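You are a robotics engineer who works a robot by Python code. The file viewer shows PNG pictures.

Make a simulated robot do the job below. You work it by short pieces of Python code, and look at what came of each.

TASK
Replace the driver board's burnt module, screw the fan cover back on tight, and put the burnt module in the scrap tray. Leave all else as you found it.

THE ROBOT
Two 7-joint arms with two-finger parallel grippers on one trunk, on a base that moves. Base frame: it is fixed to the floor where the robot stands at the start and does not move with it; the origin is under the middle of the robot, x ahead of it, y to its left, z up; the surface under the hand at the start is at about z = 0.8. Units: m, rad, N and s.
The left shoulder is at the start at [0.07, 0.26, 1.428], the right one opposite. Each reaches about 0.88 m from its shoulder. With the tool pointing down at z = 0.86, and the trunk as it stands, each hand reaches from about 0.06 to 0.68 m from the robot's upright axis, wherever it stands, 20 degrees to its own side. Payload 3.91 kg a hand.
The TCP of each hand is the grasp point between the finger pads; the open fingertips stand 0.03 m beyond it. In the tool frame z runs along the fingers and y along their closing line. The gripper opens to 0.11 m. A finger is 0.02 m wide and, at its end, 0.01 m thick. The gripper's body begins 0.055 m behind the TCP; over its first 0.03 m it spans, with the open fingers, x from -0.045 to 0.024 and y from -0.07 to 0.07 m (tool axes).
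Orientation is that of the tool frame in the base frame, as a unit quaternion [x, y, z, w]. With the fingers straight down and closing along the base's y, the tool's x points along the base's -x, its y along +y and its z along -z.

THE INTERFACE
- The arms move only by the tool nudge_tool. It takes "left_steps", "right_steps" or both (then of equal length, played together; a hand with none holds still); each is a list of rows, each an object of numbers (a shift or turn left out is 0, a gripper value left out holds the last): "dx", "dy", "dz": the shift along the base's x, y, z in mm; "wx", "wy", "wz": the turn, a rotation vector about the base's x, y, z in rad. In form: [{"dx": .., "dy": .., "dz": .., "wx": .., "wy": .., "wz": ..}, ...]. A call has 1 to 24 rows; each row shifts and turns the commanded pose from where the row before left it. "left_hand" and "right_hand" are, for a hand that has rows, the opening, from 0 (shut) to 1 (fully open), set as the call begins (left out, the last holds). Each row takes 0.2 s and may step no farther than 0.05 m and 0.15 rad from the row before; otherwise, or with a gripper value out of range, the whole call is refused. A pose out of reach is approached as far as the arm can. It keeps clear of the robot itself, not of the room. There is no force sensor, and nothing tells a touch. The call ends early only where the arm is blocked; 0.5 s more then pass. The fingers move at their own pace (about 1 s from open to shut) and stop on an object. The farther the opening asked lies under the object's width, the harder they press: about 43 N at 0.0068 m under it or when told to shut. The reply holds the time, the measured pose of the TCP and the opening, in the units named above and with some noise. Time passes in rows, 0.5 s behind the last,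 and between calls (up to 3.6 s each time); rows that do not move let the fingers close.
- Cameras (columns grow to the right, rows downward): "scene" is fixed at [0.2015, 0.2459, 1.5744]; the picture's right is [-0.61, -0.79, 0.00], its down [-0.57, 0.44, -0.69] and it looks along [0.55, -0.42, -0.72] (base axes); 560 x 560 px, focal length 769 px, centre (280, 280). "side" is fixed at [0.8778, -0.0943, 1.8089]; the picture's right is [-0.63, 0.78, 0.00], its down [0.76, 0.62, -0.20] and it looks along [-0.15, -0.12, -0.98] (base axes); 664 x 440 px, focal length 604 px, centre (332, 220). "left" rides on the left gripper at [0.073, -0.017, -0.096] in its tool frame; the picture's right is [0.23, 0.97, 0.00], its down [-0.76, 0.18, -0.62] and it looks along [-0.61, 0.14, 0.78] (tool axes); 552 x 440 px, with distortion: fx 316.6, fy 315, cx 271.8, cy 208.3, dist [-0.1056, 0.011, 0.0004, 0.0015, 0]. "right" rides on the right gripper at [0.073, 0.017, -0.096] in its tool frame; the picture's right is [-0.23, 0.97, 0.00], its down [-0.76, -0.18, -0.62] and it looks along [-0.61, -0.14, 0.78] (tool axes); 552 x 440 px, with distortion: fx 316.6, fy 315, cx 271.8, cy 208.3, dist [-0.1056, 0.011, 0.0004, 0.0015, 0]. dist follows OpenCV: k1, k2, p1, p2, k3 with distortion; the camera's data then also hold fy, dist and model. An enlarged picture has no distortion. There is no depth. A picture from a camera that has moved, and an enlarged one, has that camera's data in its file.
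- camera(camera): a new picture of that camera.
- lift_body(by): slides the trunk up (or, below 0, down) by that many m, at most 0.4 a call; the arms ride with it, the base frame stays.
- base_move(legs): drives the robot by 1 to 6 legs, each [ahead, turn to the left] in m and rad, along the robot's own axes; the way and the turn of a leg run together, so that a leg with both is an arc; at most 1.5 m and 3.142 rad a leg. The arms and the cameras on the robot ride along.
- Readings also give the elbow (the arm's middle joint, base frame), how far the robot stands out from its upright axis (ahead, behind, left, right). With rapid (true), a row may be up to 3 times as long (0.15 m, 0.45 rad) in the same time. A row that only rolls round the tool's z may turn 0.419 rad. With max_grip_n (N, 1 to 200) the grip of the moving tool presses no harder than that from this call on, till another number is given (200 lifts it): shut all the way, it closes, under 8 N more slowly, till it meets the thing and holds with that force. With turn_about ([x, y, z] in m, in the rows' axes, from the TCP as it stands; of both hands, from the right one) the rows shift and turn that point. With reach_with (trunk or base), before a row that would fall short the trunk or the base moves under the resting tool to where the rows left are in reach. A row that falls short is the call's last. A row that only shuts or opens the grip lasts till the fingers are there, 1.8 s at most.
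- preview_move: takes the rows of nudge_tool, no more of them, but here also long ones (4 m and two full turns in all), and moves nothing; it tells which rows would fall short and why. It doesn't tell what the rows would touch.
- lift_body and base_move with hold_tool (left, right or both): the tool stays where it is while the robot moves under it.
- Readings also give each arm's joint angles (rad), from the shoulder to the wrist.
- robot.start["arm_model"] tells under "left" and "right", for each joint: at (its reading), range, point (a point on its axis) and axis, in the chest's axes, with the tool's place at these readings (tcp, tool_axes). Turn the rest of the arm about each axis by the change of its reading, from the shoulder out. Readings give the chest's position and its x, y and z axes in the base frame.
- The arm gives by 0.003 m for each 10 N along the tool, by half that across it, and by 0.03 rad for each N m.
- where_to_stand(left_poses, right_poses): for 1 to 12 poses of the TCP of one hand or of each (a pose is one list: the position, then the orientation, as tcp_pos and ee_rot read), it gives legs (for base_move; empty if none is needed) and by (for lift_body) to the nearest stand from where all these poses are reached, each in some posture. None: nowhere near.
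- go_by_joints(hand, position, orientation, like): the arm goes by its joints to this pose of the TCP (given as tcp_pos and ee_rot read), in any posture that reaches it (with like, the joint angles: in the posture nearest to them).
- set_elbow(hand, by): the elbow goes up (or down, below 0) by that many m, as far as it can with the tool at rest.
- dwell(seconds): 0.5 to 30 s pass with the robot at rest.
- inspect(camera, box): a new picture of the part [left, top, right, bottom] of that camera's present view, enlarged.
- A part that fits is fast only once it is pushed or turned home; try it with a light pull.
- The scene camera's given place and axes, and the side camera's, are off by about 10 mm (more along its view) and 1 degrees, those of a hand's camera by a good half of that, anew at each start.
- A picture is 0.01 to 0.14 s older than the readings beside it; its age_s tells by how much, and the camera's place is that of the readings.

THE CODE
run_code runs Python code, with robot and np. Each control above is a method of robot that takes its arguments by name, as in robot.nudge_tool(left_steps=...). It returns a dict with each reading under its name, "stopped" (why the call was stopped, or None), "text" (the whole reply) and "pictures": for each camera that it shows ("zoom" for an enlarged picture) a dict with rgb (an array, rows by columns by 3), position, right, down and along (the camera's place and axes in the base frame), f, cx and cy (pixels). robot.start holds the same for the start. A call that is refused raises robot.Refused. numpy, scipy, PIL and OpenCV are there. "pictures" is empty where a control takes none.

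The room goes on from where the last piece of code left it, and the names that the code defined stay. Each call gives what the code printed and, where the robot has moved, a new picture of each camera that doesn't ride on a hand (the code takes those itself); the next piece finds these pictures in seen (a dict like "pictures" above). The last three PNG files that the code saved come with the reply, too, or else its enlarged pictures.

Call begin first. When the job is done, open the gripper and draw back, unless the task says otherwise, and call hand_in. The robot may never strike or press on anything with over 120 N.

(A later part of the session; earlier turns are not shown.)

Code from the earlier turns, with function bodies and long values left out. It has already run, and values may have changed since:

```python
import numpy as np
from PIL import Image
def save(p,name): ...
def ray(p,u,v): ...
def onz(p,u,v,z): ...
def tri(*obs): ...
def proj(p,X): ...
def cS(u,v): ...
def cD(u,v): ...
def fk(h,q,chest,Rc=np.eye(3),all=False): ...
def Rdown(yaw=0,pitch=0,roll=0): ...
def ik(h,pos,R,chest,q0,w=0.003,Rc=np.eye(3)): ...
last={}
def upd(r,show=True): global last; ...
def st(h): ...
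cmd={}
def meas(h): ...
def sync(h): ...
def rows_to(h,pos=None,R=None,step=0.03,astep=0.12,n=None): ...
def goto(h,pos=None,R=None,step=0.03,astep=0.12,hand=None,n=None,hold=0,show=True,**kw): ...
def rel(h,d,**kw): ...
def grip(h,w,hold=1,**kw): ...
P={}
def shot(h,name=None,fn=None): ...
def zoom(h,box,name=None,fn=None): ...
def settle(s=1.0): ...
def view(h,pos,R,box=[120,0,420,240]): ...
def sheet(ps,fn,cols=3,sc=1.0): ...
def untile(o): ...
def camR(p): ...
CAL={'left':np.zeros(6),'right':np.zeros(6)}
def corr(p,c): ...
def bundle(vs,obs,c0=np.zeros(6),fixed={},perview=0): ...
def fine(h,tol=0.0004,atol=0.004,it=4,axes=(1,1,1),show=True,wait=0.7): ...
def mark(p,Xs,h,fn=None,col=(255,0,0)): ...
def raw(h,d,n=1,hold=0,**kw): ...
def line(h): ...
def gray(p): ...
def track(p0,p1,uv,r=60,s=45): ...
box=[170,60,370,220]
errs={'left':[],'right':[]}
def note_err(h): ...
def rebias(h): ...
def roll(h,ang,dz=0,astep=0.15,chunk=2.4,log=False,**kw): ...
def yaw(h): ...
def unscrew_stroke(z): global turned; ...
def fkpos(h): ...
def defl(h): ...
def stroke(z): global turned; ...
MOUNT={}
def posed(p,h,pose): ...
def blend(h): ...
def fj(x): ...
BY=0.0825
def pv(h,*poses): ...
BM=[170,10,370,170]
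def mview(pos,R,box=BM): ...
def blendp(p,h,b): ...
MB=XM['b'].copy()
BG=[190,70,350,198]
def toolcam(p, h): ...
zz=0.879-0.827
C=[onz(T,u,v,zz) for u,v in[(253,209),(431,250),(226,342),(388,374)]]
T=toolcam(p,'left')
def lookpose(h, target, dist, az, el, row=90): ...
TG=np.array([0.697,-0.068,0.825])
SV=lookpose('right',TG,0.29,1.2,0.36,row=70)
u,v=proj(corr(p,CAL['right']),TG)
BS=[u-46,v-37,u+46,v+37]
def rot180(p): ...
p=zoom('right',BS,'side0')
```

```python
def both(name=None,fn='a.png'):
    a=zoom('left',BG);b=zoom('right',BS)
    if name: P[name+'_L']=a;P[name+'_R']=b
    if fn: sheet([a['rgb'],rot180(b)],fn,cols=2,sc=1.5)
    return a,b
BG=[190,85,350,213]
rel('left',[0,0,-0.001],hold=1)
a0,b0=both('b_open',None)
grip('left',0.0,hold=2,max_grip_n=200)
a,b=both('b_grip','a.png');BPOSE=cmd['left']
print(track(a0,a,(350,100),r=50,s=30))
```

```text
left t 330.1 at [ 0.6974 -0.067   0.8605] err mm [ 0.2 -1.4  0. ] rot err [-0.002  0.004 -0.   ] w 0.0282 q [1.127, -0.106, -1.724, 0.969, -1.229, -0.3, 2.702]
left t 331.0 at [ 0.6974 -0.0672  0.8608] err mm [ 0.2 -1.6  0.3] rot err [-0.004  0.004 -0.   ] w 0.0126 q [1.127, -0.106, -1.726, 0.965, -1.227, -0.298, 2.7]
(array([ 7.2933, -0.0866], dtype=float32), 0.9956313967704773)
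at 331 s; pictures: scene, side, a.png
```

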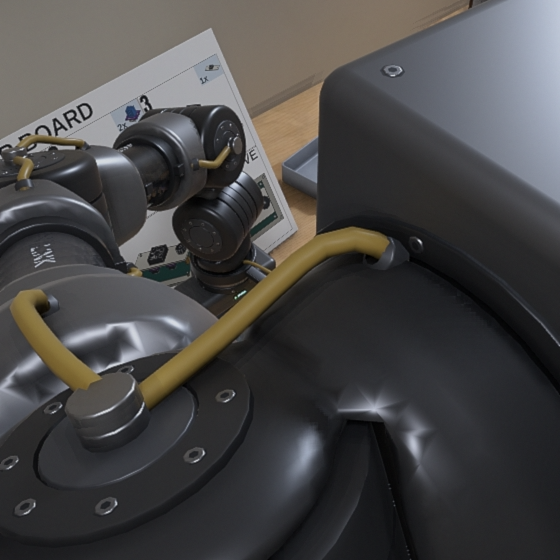

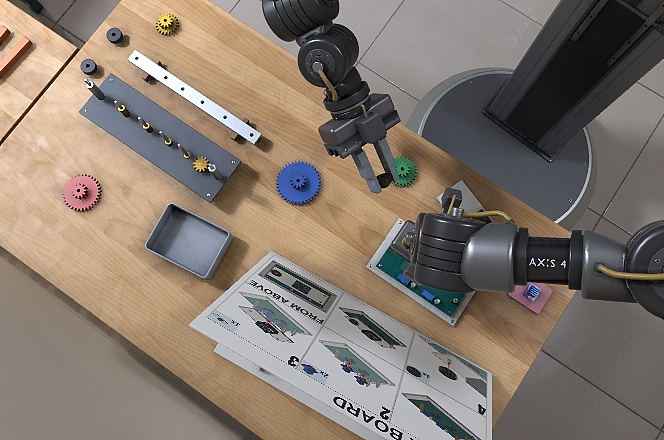

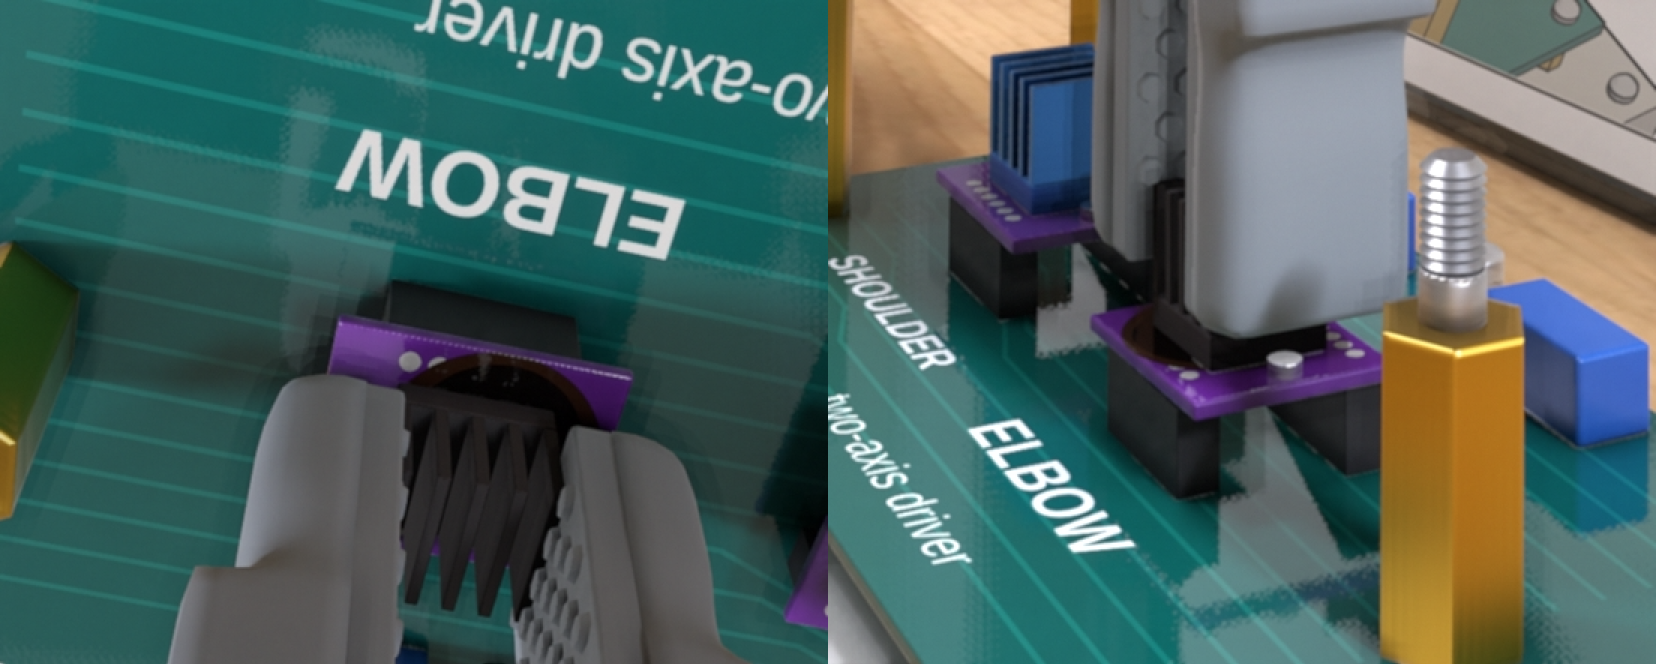

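```python
rel('left',[0,-0.0008,0],hold=1);BPOSE=cmd['left']
pull=[]
for k in range(6):
    rel('left',[0,0,0.002],hold=1);pull.append(both(None,None))
sheet([x[0]['rgb'] for x in pull],'a.png');sheet([rot180(x[1]) for x in pull],'b.png')
```

```text
left t 331.5 at [ 0.6974 -0.0673  0.8608] err mm [ 0.2 -0.9  0.3] rot err [-0.002  0.004 -0.   ] w 0.0126 q [1.126, -0.11, -1.726, 0.962, -1.229, -0.298, 2.698]
left t 332.0 at [ 0.6974 -0.0673  0.8608] err mm [ 0.2 -0.9 -1.7] rot err [-0.002  0.004 -0.   ] w 0.0126 q [1.127, -0.108, -1.724, 0.965, -1.23, -0.3, 2.702]
left t 332.5 at [ 0.6982 -0.0674  0.8608] err mm [ 1.  -1.  -3.7] rot err [-0.004  0.004 -0.   ] w 0.0126 q [1.127, -0.103, -1.721, 0.977, -1.232, -0.304, 2.707]
left t 333.4 at [ 0.6966 -0.0669  0.8668] err mm [-0.6 -0.5  0.3] rot err [-0.002  0.002 -0.   ] w 0.0126 q [1.134, -0.105, -1.716, 0.984, -1.244, -0.304, 2.716]
left t 333.9 at [ 0.6966 -0.067   0.8672] err mm [-0.6 -0.6 -1.3] rot err [-0.002  0.004 -0.   ] w 0.0126 q [1.136, -0.103, -1.714, 0.986, -1.246, -0.302, 2.716]
left t 334.5 at [ 0.6973 -0.0679  0.8702] err mm [ 0.1 -1.5 -0.3] rot err [-0.002  0.002 -0.   ] w 0.0126 q [1.138, -0.099, -1.71, 0.998, -1.251, -0.307, 2.723]
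left t 334.9 at [ 0.6966 -0.068   0.8723] err mm [-0.6 -1.6 -0.2] rot err [-0.002  0.002 -0.002] w 0.0126 q [1.143, -0.099, -1.707, 1.0, -1.257, -0.304, 2.724]
at 335 s; pictures: scene, side, a.png, b.png
```

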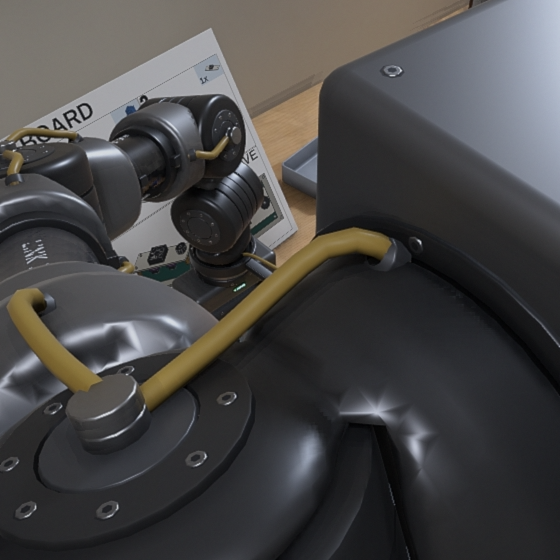

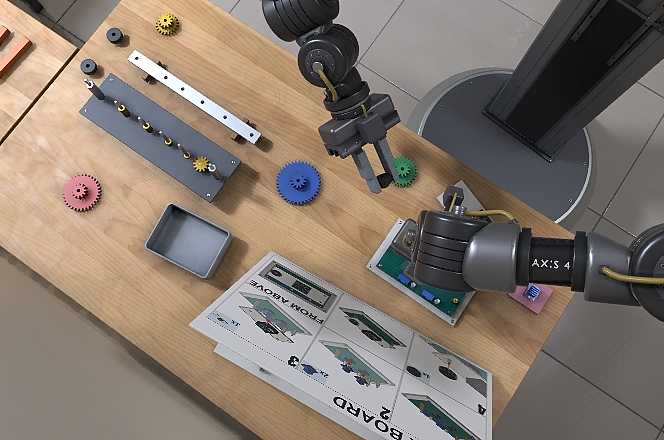

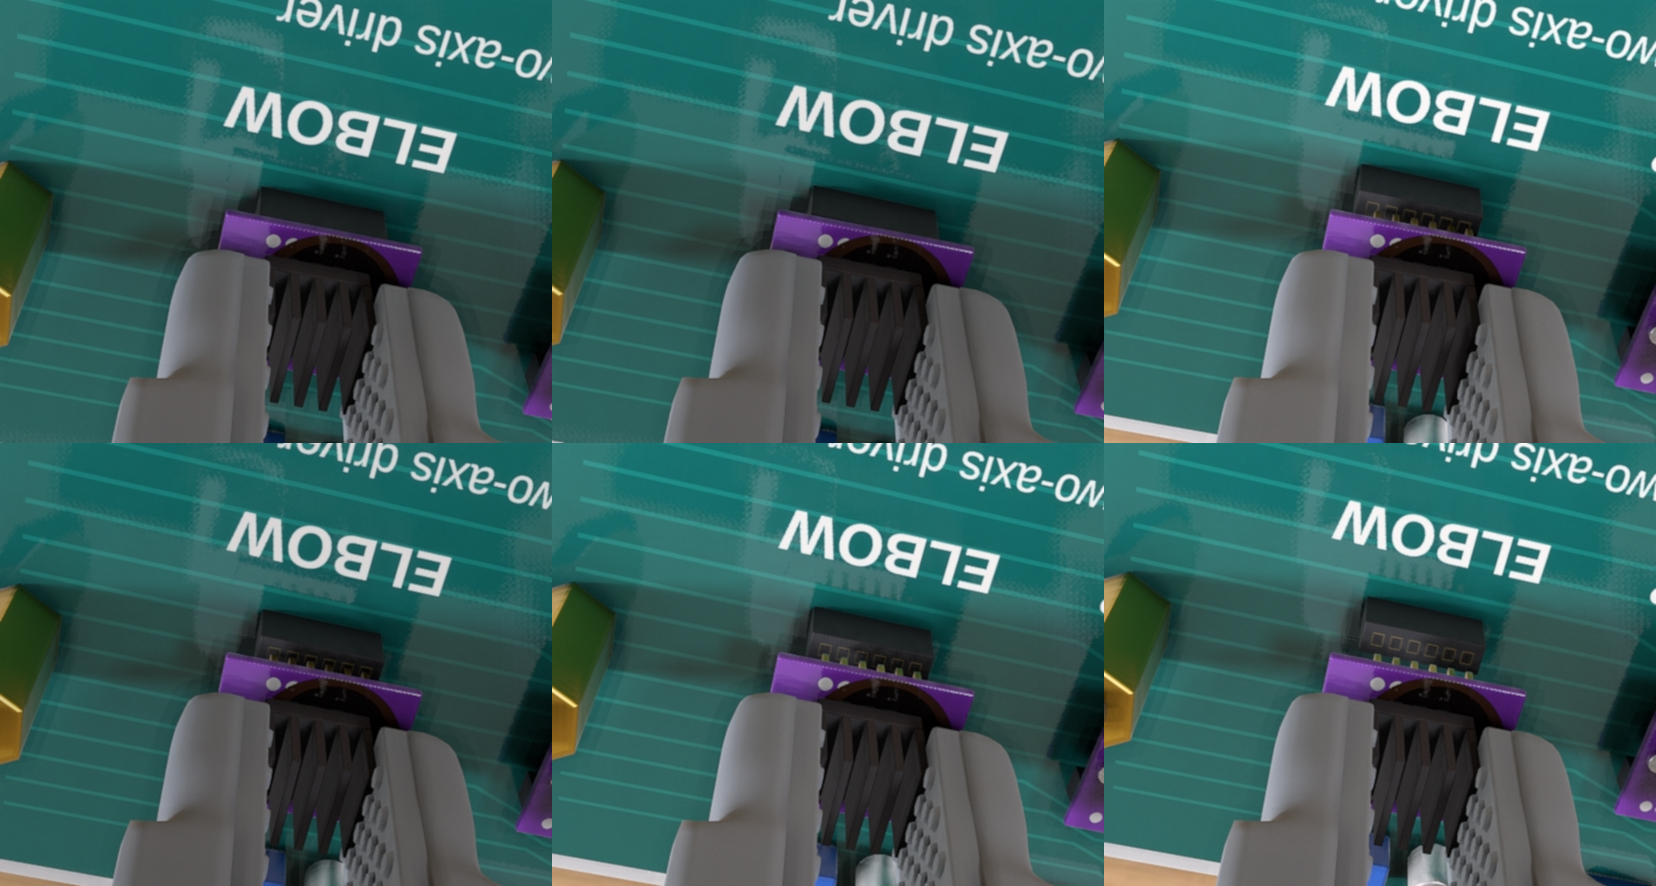

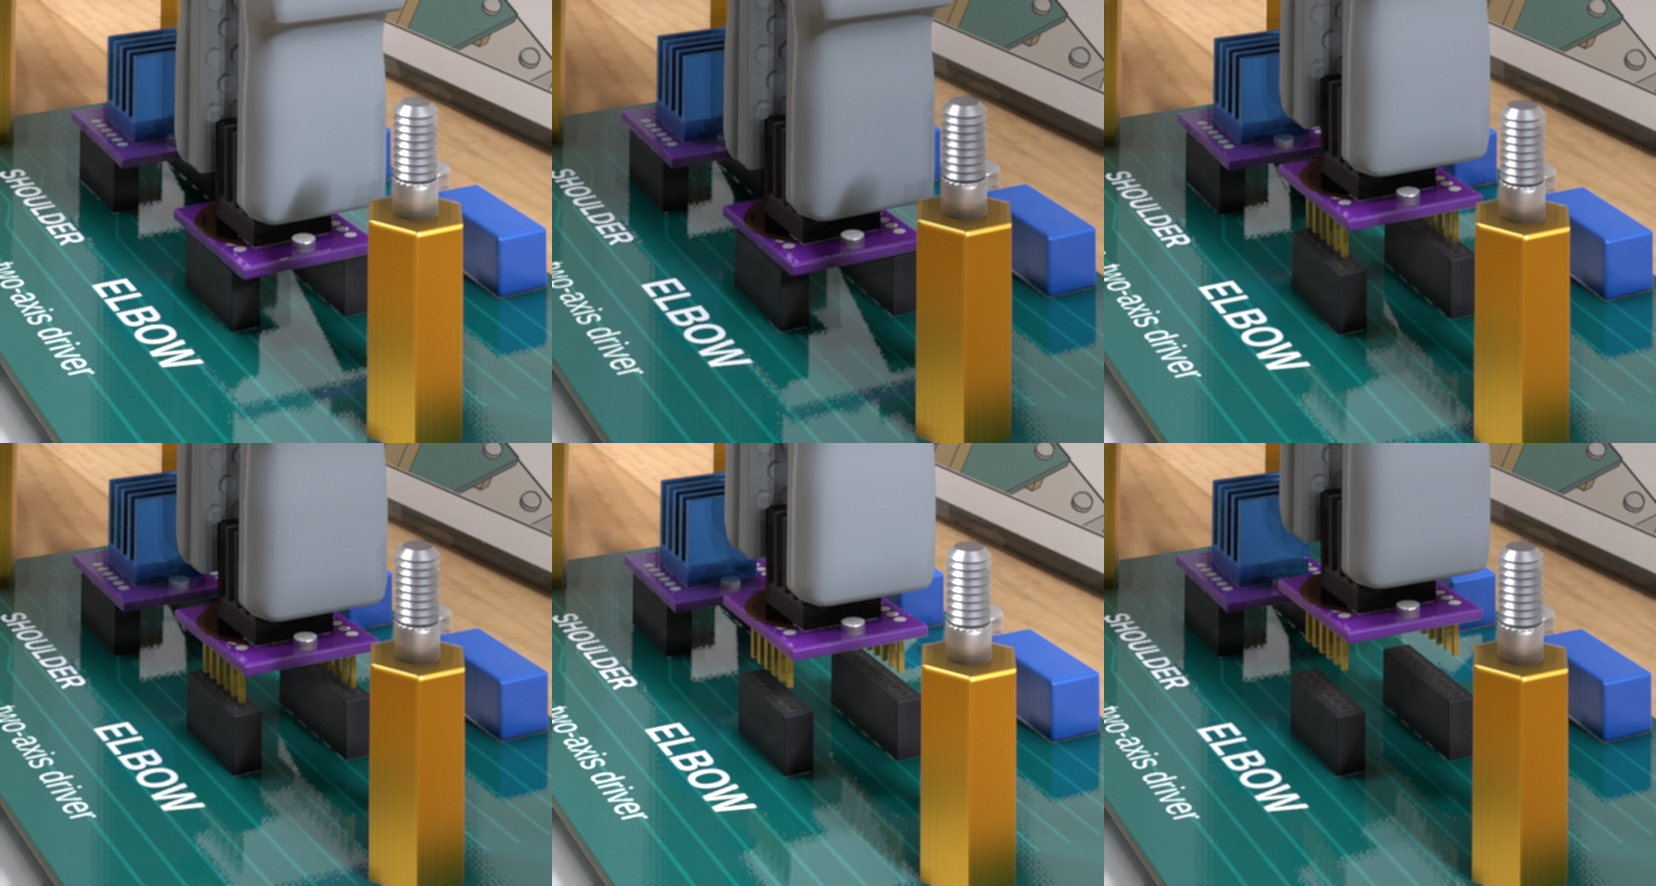

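```python
rel('left',[0,0,0.004],hold=1);pull.append(both(None,None))
rel('left',[0,0,0.03],step=0.015)
P['empty_R']=zoom('right',BS);P['empty_L']=zoom('left',BG)
goto('right',SV[0]+[-0.03,-0.13,0.05],SV[1],show=False)
TMP=np.array([0.617,-0.125,0.842])
path=[([0.68,-0.08,0.905],Rdown(-0.6)),([TMP[0],TMP[1],0.895],Rdown(BY-np.pi/2)),([TMP[0],TMP[1],0.852],Rdown(BY-np.pi/2))]
t=pv('left',*path);print(t)
if 'every row' in t:
    for x in path: goto('left',*x,hold=1)
    sheet([P['empty_L']['rgb'],rot180(P['empty_R']),zoom('left',[120,20,420,260])['rgb']],'a.png')
```

```text
left t 335.5 at [ 0.699  -0.0662  0.8776] err mm [1.8 0.2 1.1] rot err [-0.004  0.002 -0.002] w 0.0126 q [1.148, -0.091, -1.698, 1.019, -1.269, -0.307, 2.737]
left t 336.4 at [ 0.6989 -0.0662  0.9049] err mm [ 1.7  0.2 -1.6] rot err [-0.002  0.002 -0.002] w 0.0126 q [1.204, -0.075, -1.689, 1.108, -1.323, -0.283, 2.815]
every row is in reach
left t 339.7 at [ 0.6791 -0.0807  0.9044] err mm [-0.9 -0.7 -0.6] rot err [0.001 0.004 0.001] w 0.0126 q [1.243, -0.108, -1.799, 1.176, -1.271, -0.227, 2.25]
left t 341.7 at [ 0.6142 -0.1258  0.8923] err mm [-2.8 -0.8 -2.7] rot err [ 0.003  0.006 -0.005] w 0.0126 q [1.276, -0.236, -1.988, 1.297, -1.166, -0.18, 1.625]
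left t 342.5 at [ 0.6166 -0.1258  0.8506] err mm [-0.4 -0.8 -1.4] rot err [ 0.003  0.006 -0.002] w 0.0126 q [1.194, -0.26, -2.042, 1.155, -1.096, -0.185, 1.531]
at 343 s; pictures: scene, side, a.png
```

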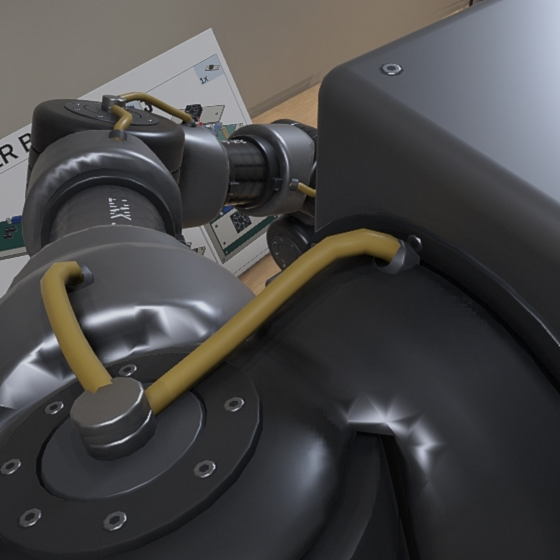

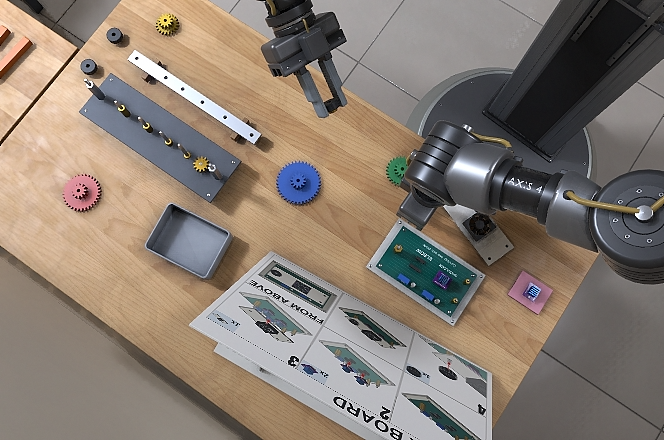

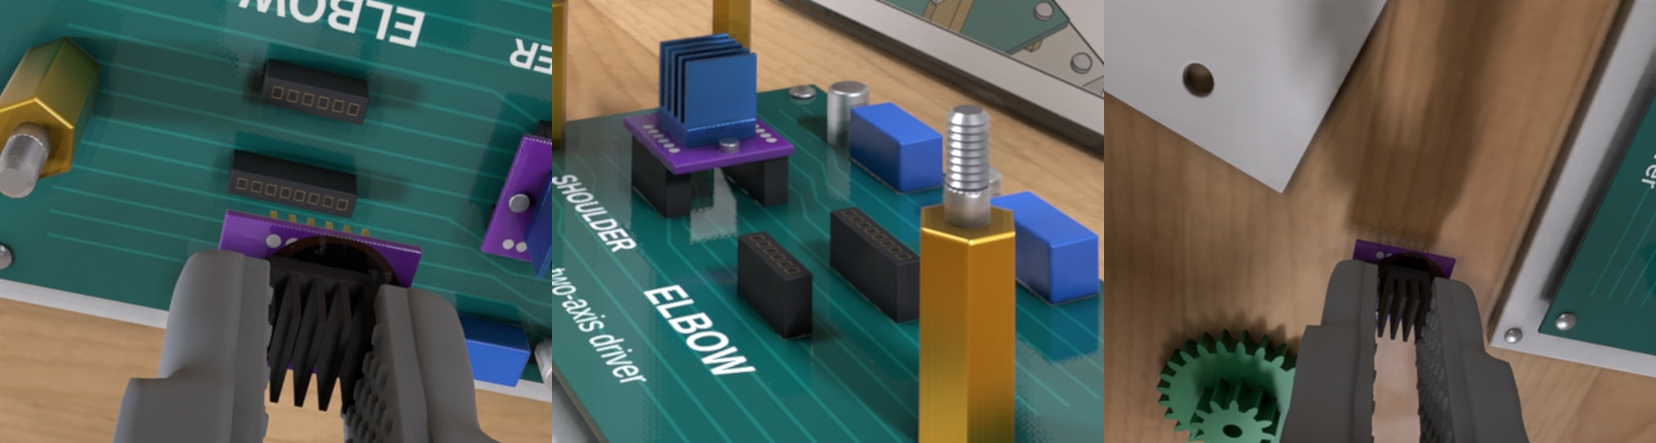

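```python
def down_until(h,zs,xy=None,tol=0.0003):
    prev=meas(h)[0];ims=[]
    for z in zs:
        p=cmd[h][0].copy();p[2]=z;goto(h,p,hold=1);ims.append(zoom(h,BG if h=='left' else box))
        if abs(meas(h)[0][2]-prev[2])<tol: print('contact');break
        prev=meas(h)[0]
    return ims
ims=down_until('left',[0.847,0.845,0.8435,0.842,0.8405,0.839])
sheet(ims,'a.png')
```

```text
left t 343.4 at [ 0.6153 -0.1267  0.8465] err mm [-1.7 -1.7 -0.5] rot err [ 0.003  0.006 -0.002] w 0.0126 q [1.185, -0.262, -2.047, 1.143, -1.087, -0.188, 1.524]
left t 344.0 at [ 0.6162 -0.1274  0.8446] err mm [-0.8 -2.4 -0.4] rot err [ 0.003  0.006 -0.002] w 0.0126 q [1.182, -0.264, -2.049, 1.136, -1.084, -0.187, 1.517]
left t 344.5 at [ 0.6166 -0.1273  0.8441] err mm [-0.4 -2.3  0.6] rot err [0.006 0.003 0.001] w 0.0126 q [1.18, -0.265, -2.051, 1.131, -1.084, -0.187, 1.515]
left t 345.0 at [ 0.6166 -0.1274  0.8441] err mm [-0.4 -2.4  2.1] rot err [ 0.003  0.006 -0.002] w 0.0126 q [1.18, -0.265, -2.051, 1.127, -1.084, -0.185, 1.513]
contact
at 345 s; pictures: scene, side, a.png
```

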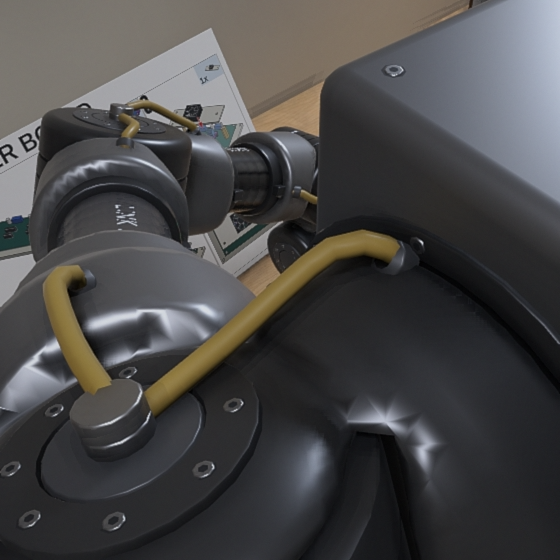

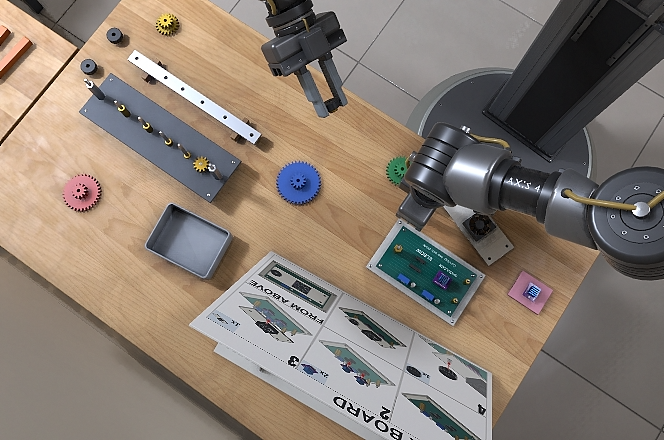

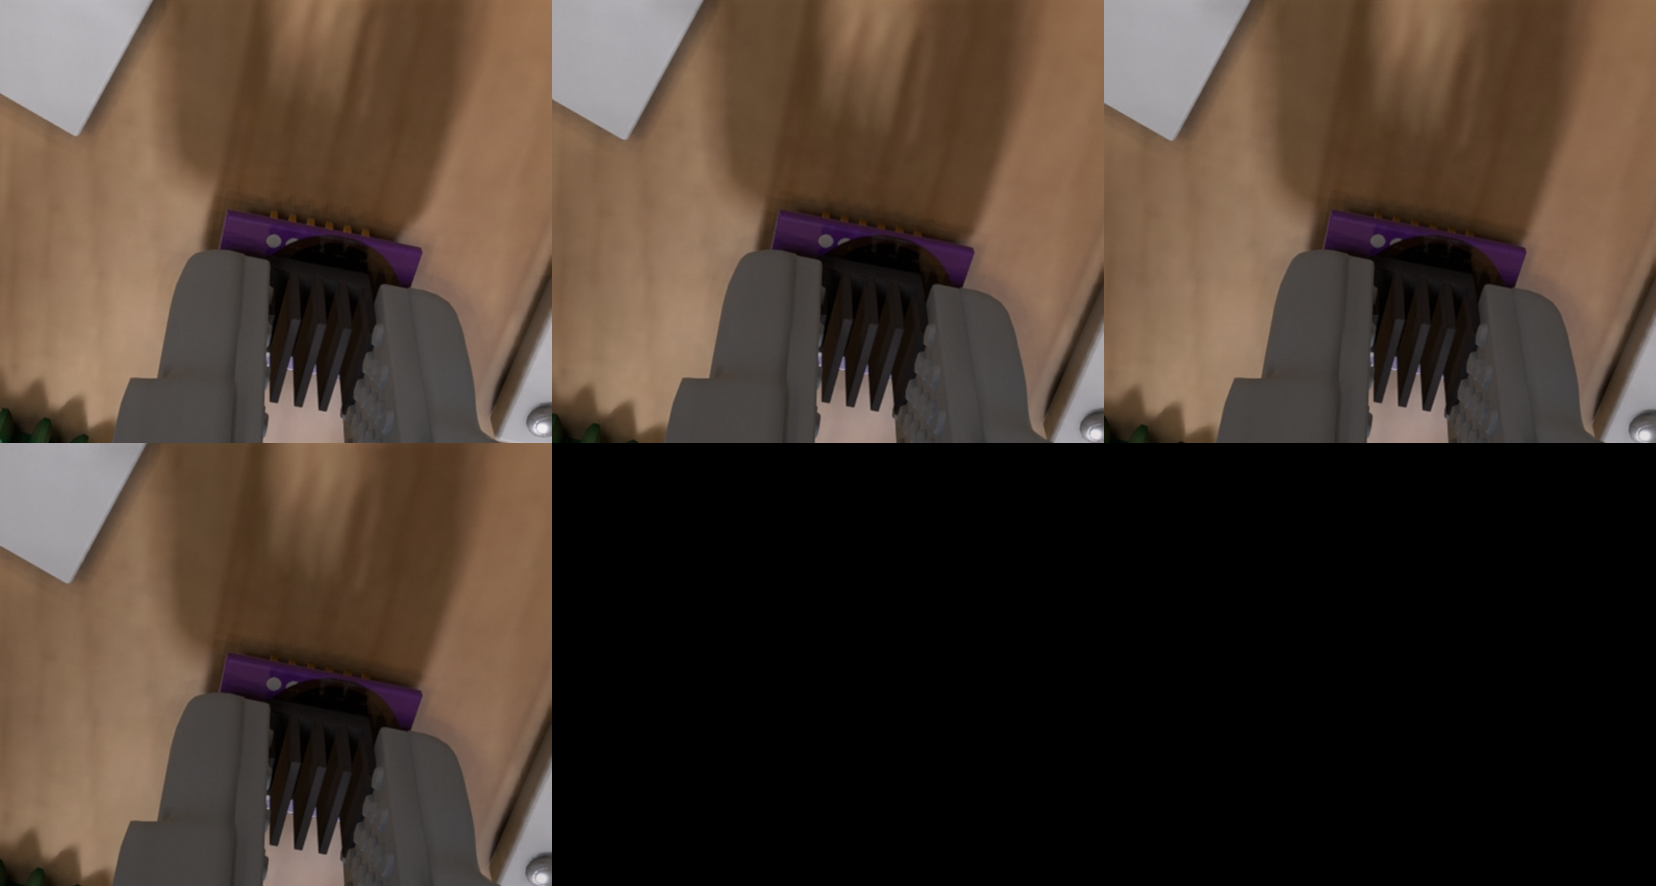

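```python
goto('left',[TMP[0],TMP[1],0.8437],hold=1)
grip('left',0.028,hold=1)
goto('left',[TMP[0],TMP[1],0.90],step=0.015,hold=1);P['tmp_up']=zoom('left',BM)
goto('left',[0.62,0.11,0.90],Rdown(-1.5),hand=0.09/0.11)
mv=[];errs['left'].clear()
mview([0.615,0.11,0.895],Rdown(-0.6))
mview([0.615,0.11,0.895],Rdown(-1.6))
mview([0.615,0.11,0.895],Rdown(-2.6))
mview([0.615,0.11,0.895],Rdown(-3.6))
mview([0.615,0.11,0.895],Rdown(-4.65))
sheet(mv+[P['tmp_up']],'a.png')
```

```text
left t 345.5 at [ 0.6166 -0.1274  0.8441] err mm [-0.4 -2.4  0.4] rot err [ 0.003  0.006 -0.002] w 0.0126 q [1.18, -0.265, -2.049, 1.129, -1.084, -0.187, 1.515]
left t 346.7 at [ 0.6166 -0.127   0.8439] err mm [-0.4 -2.   0.2] rot err [ 0.003  0.006 -0.002] w 0.0276 q [1.178, -0.267, -2.051, 1.126, -1.082, -0.185, 1.511]
left t 347.9 at [ 0.6173 -0.1246  0.8986] err mm [ 0.3  0.4 -1.4] rot err [ 0.003  0.006 -0.002] w 0.0276 q [1.276, -0.223, -1.955, 1.304, -1.194, -0.192, 1.62]
left t 350.0 at [0.6168 0.1088 0.9004] err mm [-3.2 -1.2  0.4] rot err [-0.001  0.001  0.001] w 0.09 q [1.33, 0.382, -2.018, 1.824, -1.1, -0.347, 1.475]
[-0.5  0.  -0.2] [1.25, 0.412, -1.902, 1.808, -1.183, -0.389, 2.328]
[-0.7 -0.5 -1. ] [1.332, 0.377, -2.039, 1.822, -1.08, -0.347, 1.374]
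[ 0.6  0.7 -0.2] [1.4, 0.332, -2.175, 1.826, -0.967, -0.316, 0.408]
[-0.3 -0.2 -0.5] [1.412, 0.323, -2.19, 1.834, -0.955, -0.314, -0.578]
[ 0.6 -1.3 -1.1] [1.417, 0.326, -2.194, 1.841, -0.948, -0.318, -1.623]
at 363 s; pictures: scene, side, a.png
```

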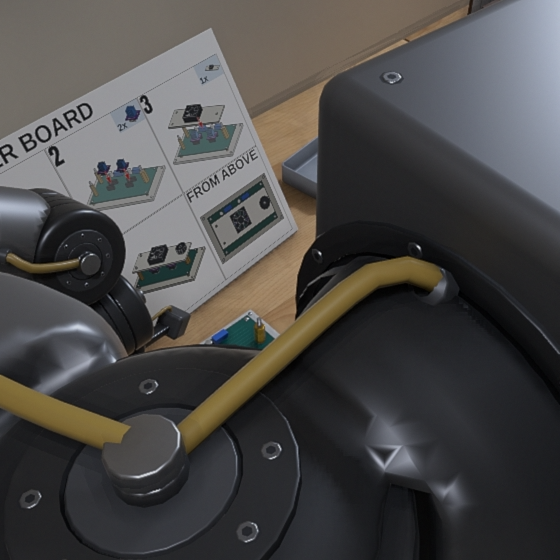

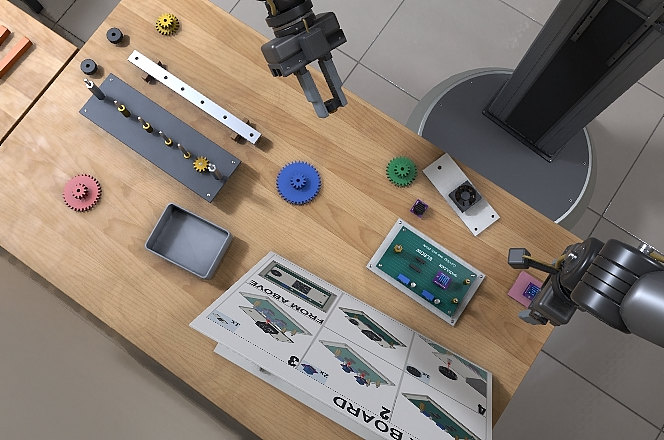

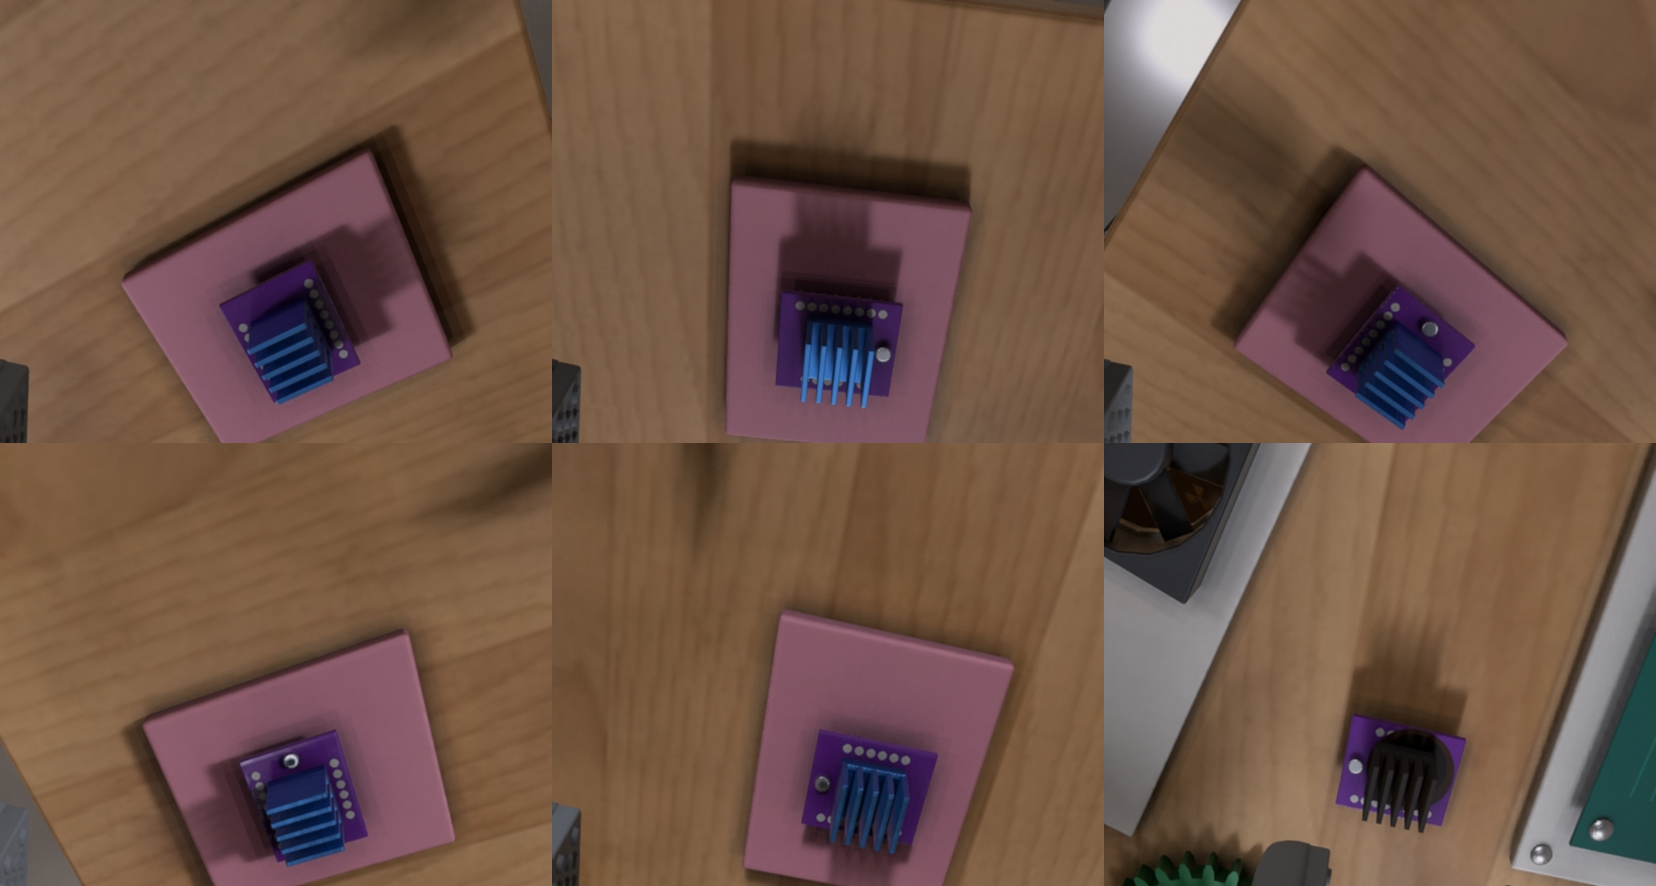

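```python
os_=untile({'sNL':{0:(220,305),1:(776,385),3:(367,836),4:(937,753)},'sFL':{0:(312,260),1:(782,293),2:(1327,371),4:(911,845)},
'sFR':{0:(360,363),1:(902,303),2:(1399,287),3:(241,763),4:(802,823)},'sNR':{1:(888,396),2:(1475,345),3:(335,730),4:(820,730)}})
b_=np.mean(errs['left'],0)[:3];print(b_)
mvb=[blendp(p,'left',b_) for p in mv];XS={}
for k,d in os_.items():
    XS[k],res=tri(*[(corr(mvb[i],CAL['left']),*uv) for i,uv in d.items()]);print(k,XS[k],res)
m='s';SP=np.mean(list(XS.values()),0);dy=(XS['sNL']+XS['sFL']-XS['sNR']-XS['sFR'])/2;dx=(XS['sFL']+XS['sFR']-XS['sNR']-XS['sNL'])/2
ya,yb=np.arctan2(-dy[0],dy[1]),np.arctan2(dx[1],dx[0]);print(SP,np.linalg.norm(dy),np.linalg.norm(dx),ya,yb)
SY=(ya+yb)/2;SZ=SP[2]+(0.8605-0.8268)
rebias('left')
goto('left',[SP[0],SP[1],0.895],Rdown(SY),hand=0.028/0.11)
goto('left',[SP[0],SP[1],SZ+0.0185],step=0.01,hold=2)
p=zoom('left',[190,70,350,198],'s_above');sheet([P['b_above'],p],'a.png',cols=2)
```

```text
[-0.0001 -0.0003 -0.0006]
sNL [0.6002 0.0972 0.8168] [0.0004, 0.0004, 0.0004, 0.0005]
sFL [0.5985 0.1186 0.8169] [0.0003, 0.0005, 0.0006, 0.0002]
sFR [0.6236 0.1206 0.8168] [0.0003, 0.0005, 0.0005, 0.0002, 0.0002]
sNR [0.6255 0.0992 0.8164] [0.0003, 0.0004, 0.0006, 0.0003]
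[0.6119 0.1089 0.8167] 0.02526014907428797 0.02141863376827666 1.6507834389118816 1.6543287616133984
bias [-0.1 -0.3 -0.6  2.5 -2.  -1.9] n 5
left t 363.9 at [0.6137 0.1088 0.8948] err mm [ 1.8 -0.1 -0.2] rot err [-0.006 -0.003  0.002] w 0.0284 q [1.415, 0.332, -2.189, 1.845, -0.948, -0.312, -1.607]
left t 365.0 at [0.6126 0.109  0.8685] err mm [ 0.7  0.1 -0.4] rot err [-0.006 -0.003  0.002] w 0.0284 q [1.361, 0.323, -2.203, 1.78, -0.909, -0.332, -1.658]
at 365 s; pictures: scene, side, a.png
```

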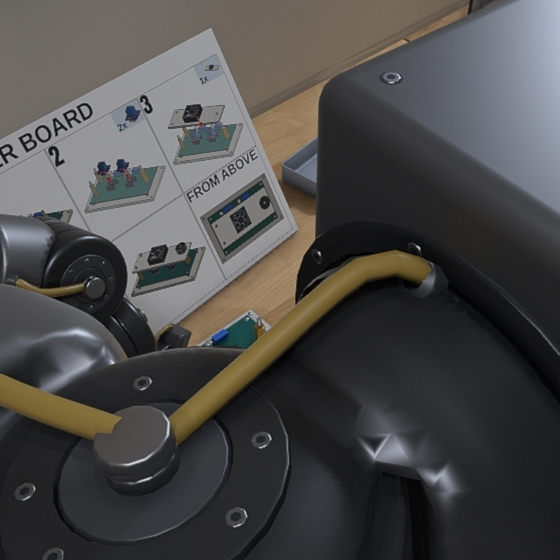

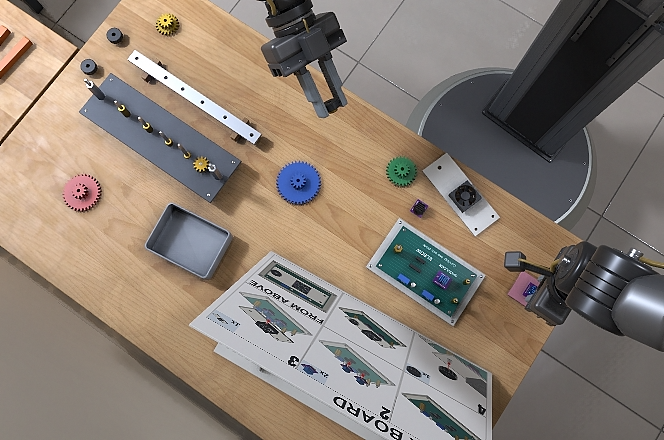

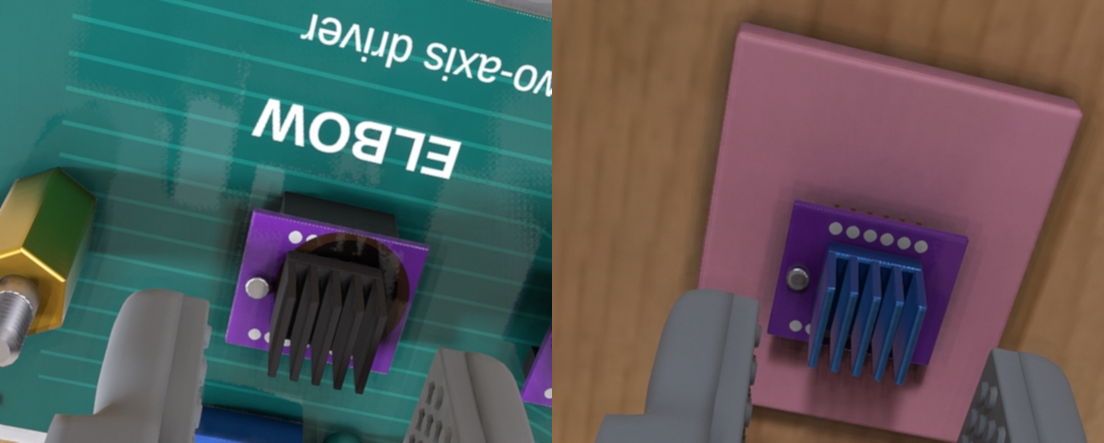

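```python
goto('left',[SP[0],SP[1],SZ],step=0.005,hold=2)
p=zoom('left',BG,'s_open');sheet([P['b_open_L'],p,P['b_grip_L']],'a.png',cols=3)
```

```text
left t 366.3 at [0.6125 0.1088 0.8498] err mm [ 0.6 -0.1 -0.6] rot err [-0.006 -0.003  0.002] w 0.0284 q [1.293, 0.335, -2.159, 1.721, -0.92, -0.356, -1.721]
at 366 s; pictures: scene, side, a.png
```

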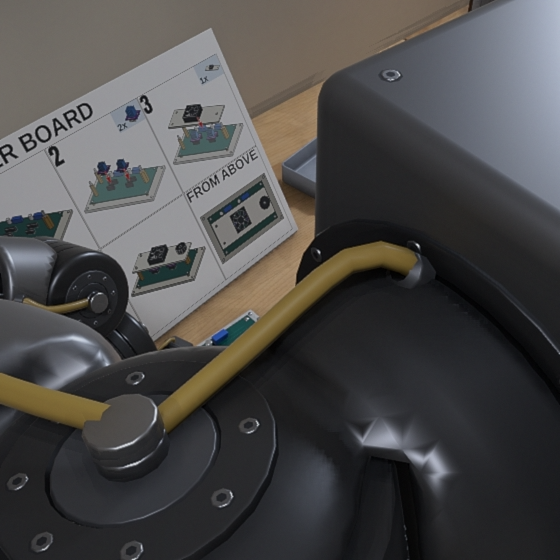

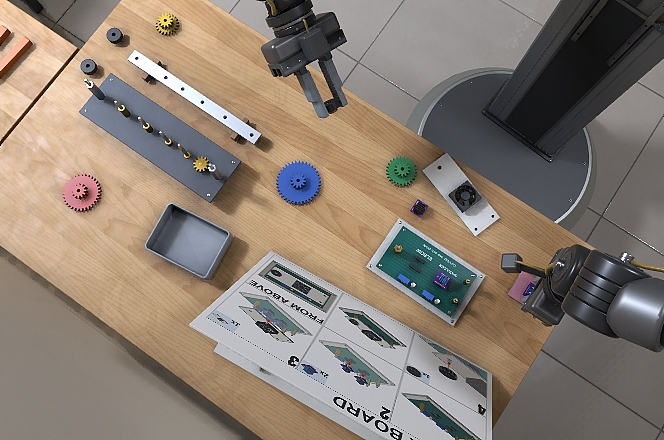

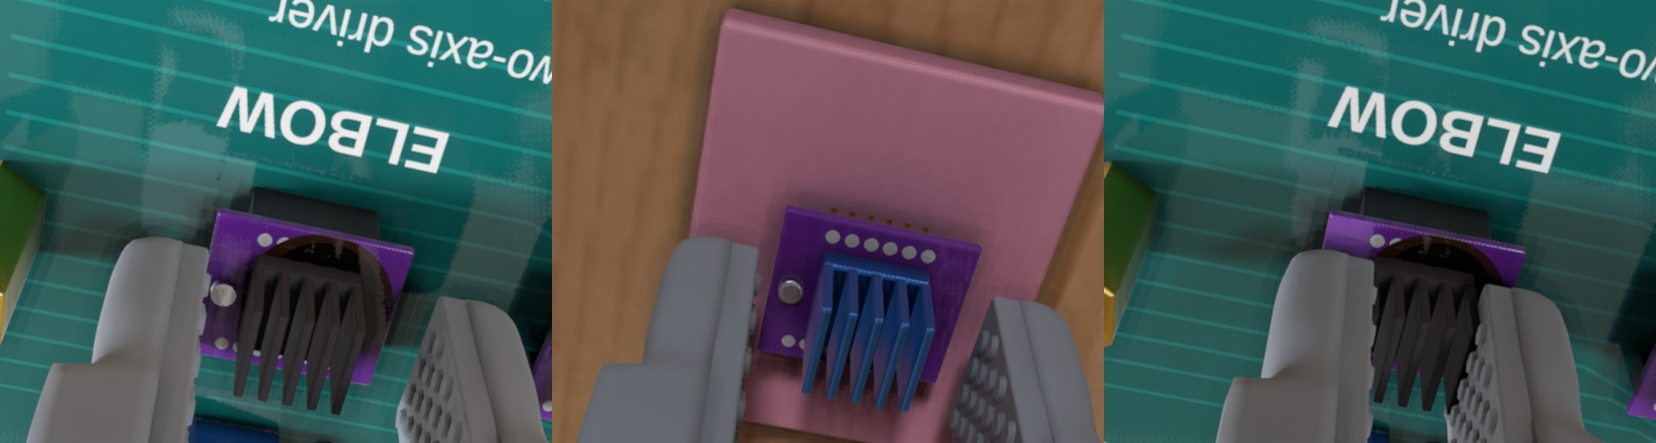

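```python
T=toolcam(p,'left');d=onz(T,280,237,0.0337)-onz(T,273.5,241,0.0337);print(d)
rel('left',cmd['left'][1]@d,hold=2)
a=zoom('left',BG)
grip('left',0.0,hold=2);b=zoom('left',BG)
rel('left',[0,0,0.005],n=3,hold=1);c_=zoom('left',BG)
rel('left',[0,0,0.01],n=3,hold=1);d_=zoom('left',BG,'s_held')
sheet([a,b,c_,d_],'a.png',cols=2)
```

```text
[0.0007 0.0007 0.    ]
left t 367.0 at [0.6116 0.1079 0.85  ] err mm [ 0.3 -0.2 -0.4] rot err [-0.006 -0.003  0.002] w 0.0284 q [1.292, 0.333, -2.159, 1.723, -0.922, -0.358, -1.717]
left t 368.0 at [0.61   0.109  0.8514] err mm [-1.3  0.9  1. ] rot err [-0.006 -0.003  0.002] w 0.0127 q [1.293, 0.333, -2.159, 1.726, -0.923, -0.36, -1.714]
left t 369.0 at [0.6126 0.1085 0.8565] err mm [1.3 0.4 1.1] rot err [-0.006 -0.003  0.002] w 0.0127 q [1.304, 0.335, -2.154, 1.738, -0.934, -0.356, -1.705]
left t 370.0 at [0.6114 0.1077 0.8672] err mm [ 0.1 -0.4  1.8] rot err [-0.006 -0.003  0.002] w 0.0127 q [1.323, 0.34, -2.147, 1.77, -0.953, -0.354, -1.681]
at 370 s; pictures: scene, side, a.png
```

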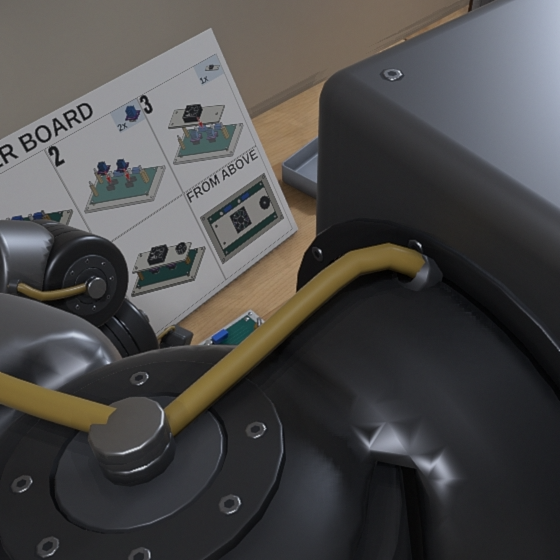

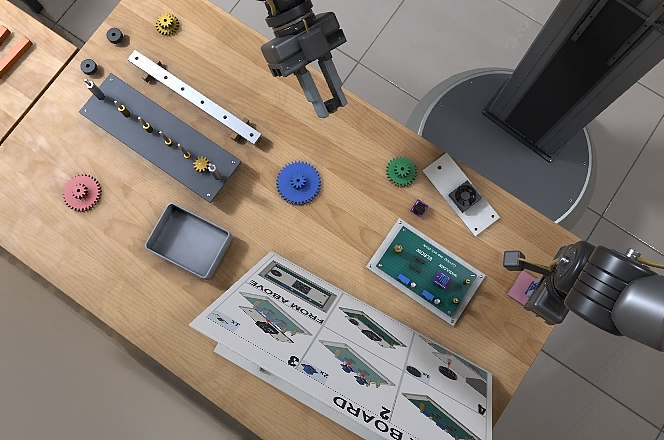

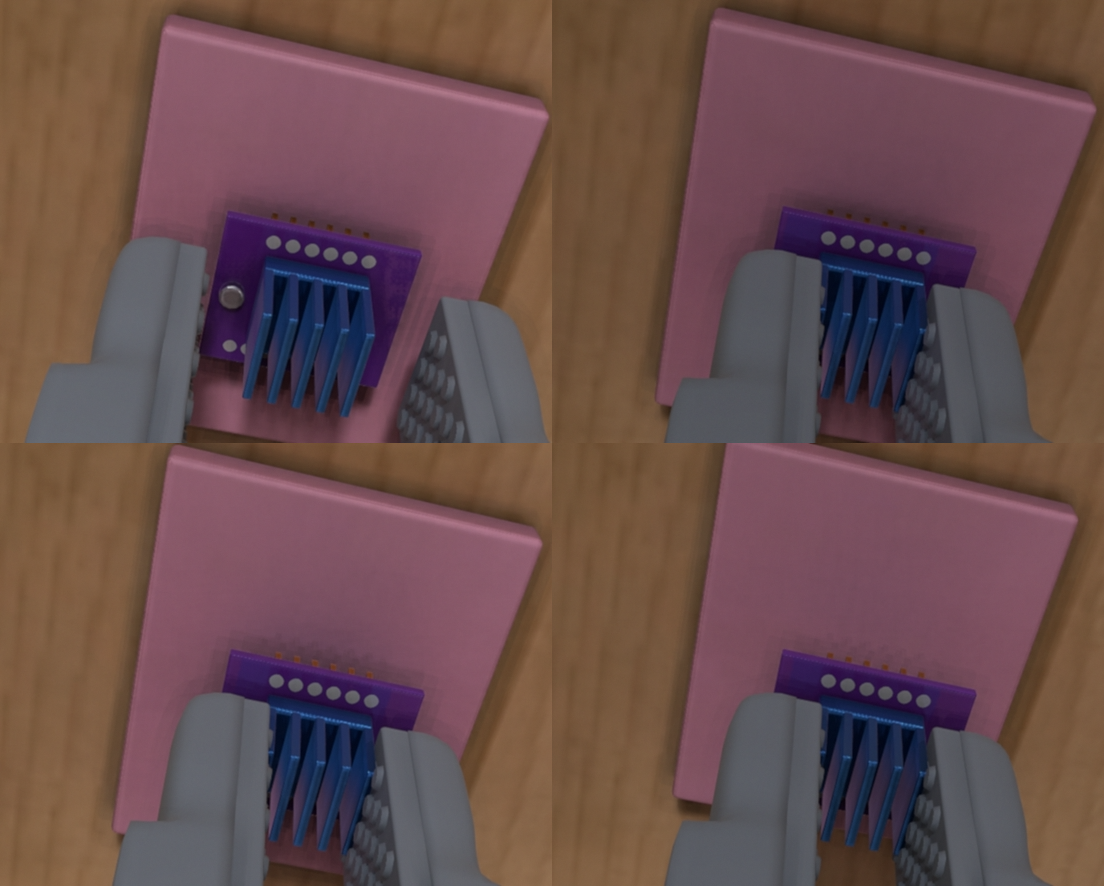

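```python
rel('left',[0,0,0.04],show=False)
roll('left',(-0.5)-(SY-2*np.pi),astep=0.2,show=False)
print(yaw('left'))
goto('left',[BPOSE[0][0],BPOSE[0][1],0.905],Rdown(-0.3))
goto('left',BPOSE[0]+[0,0,0.03],BPOSE[1])
goto('right',SV[0]+[-0.01,-0.05,0.02],SV[1],show=False);goto('right',*SV,step=0.02)
goto('left',BPOSE[0]+[0,0,0.016],step=0.005,hold=2);settle(1)
a,b=both(None,None)
sheet([pull[6][0]['rgb'],a['rgb'],rot180(pull[6][1]),rot180(b)],'a.png',cols=2,sc=1.4)
```

```text
-0.49999999999999983
left t 377.9 at [ 0.6954 -0.0645  0.9065] err mm [-1.8  1.9  1.5] rot err [-0.007  0.005 -0.001] w 0.0127 q [1.253, -0.068, -1.792, 1.166, -1.26, -0.208, 2.499]
left t 379.1 at [ 0.6962 -0.0662  0.8907] err mm [-1.   0.2  0.2] rot err [-0.004  0.006  0.006] w 0.0127 q [1.185, -0.079, -1.721, 1.082, -1.279, -0.278, 2.798]
right t 381.2 at [ 0.6407 -0.2063  0.9315] err mm [-1.9  1.2 -0.9] rot err [ 0.001 -0.     0.001] w 0.0252 q [0.941, 0.883, -1.801, 1.899, -0.07, -0.113, 0.689]
left t 382.4 at [ 0.6965 -0.0645  0.8747] err mm [-0.7  1.9 -1.8] rot err [-0.006  0.006  0.002] w 0.0127 q [1.164, -0.087, -1.735, 1.038, -1.248, -0.279, 2.761]
at 383 s; pictures: scene, side, a.png
```

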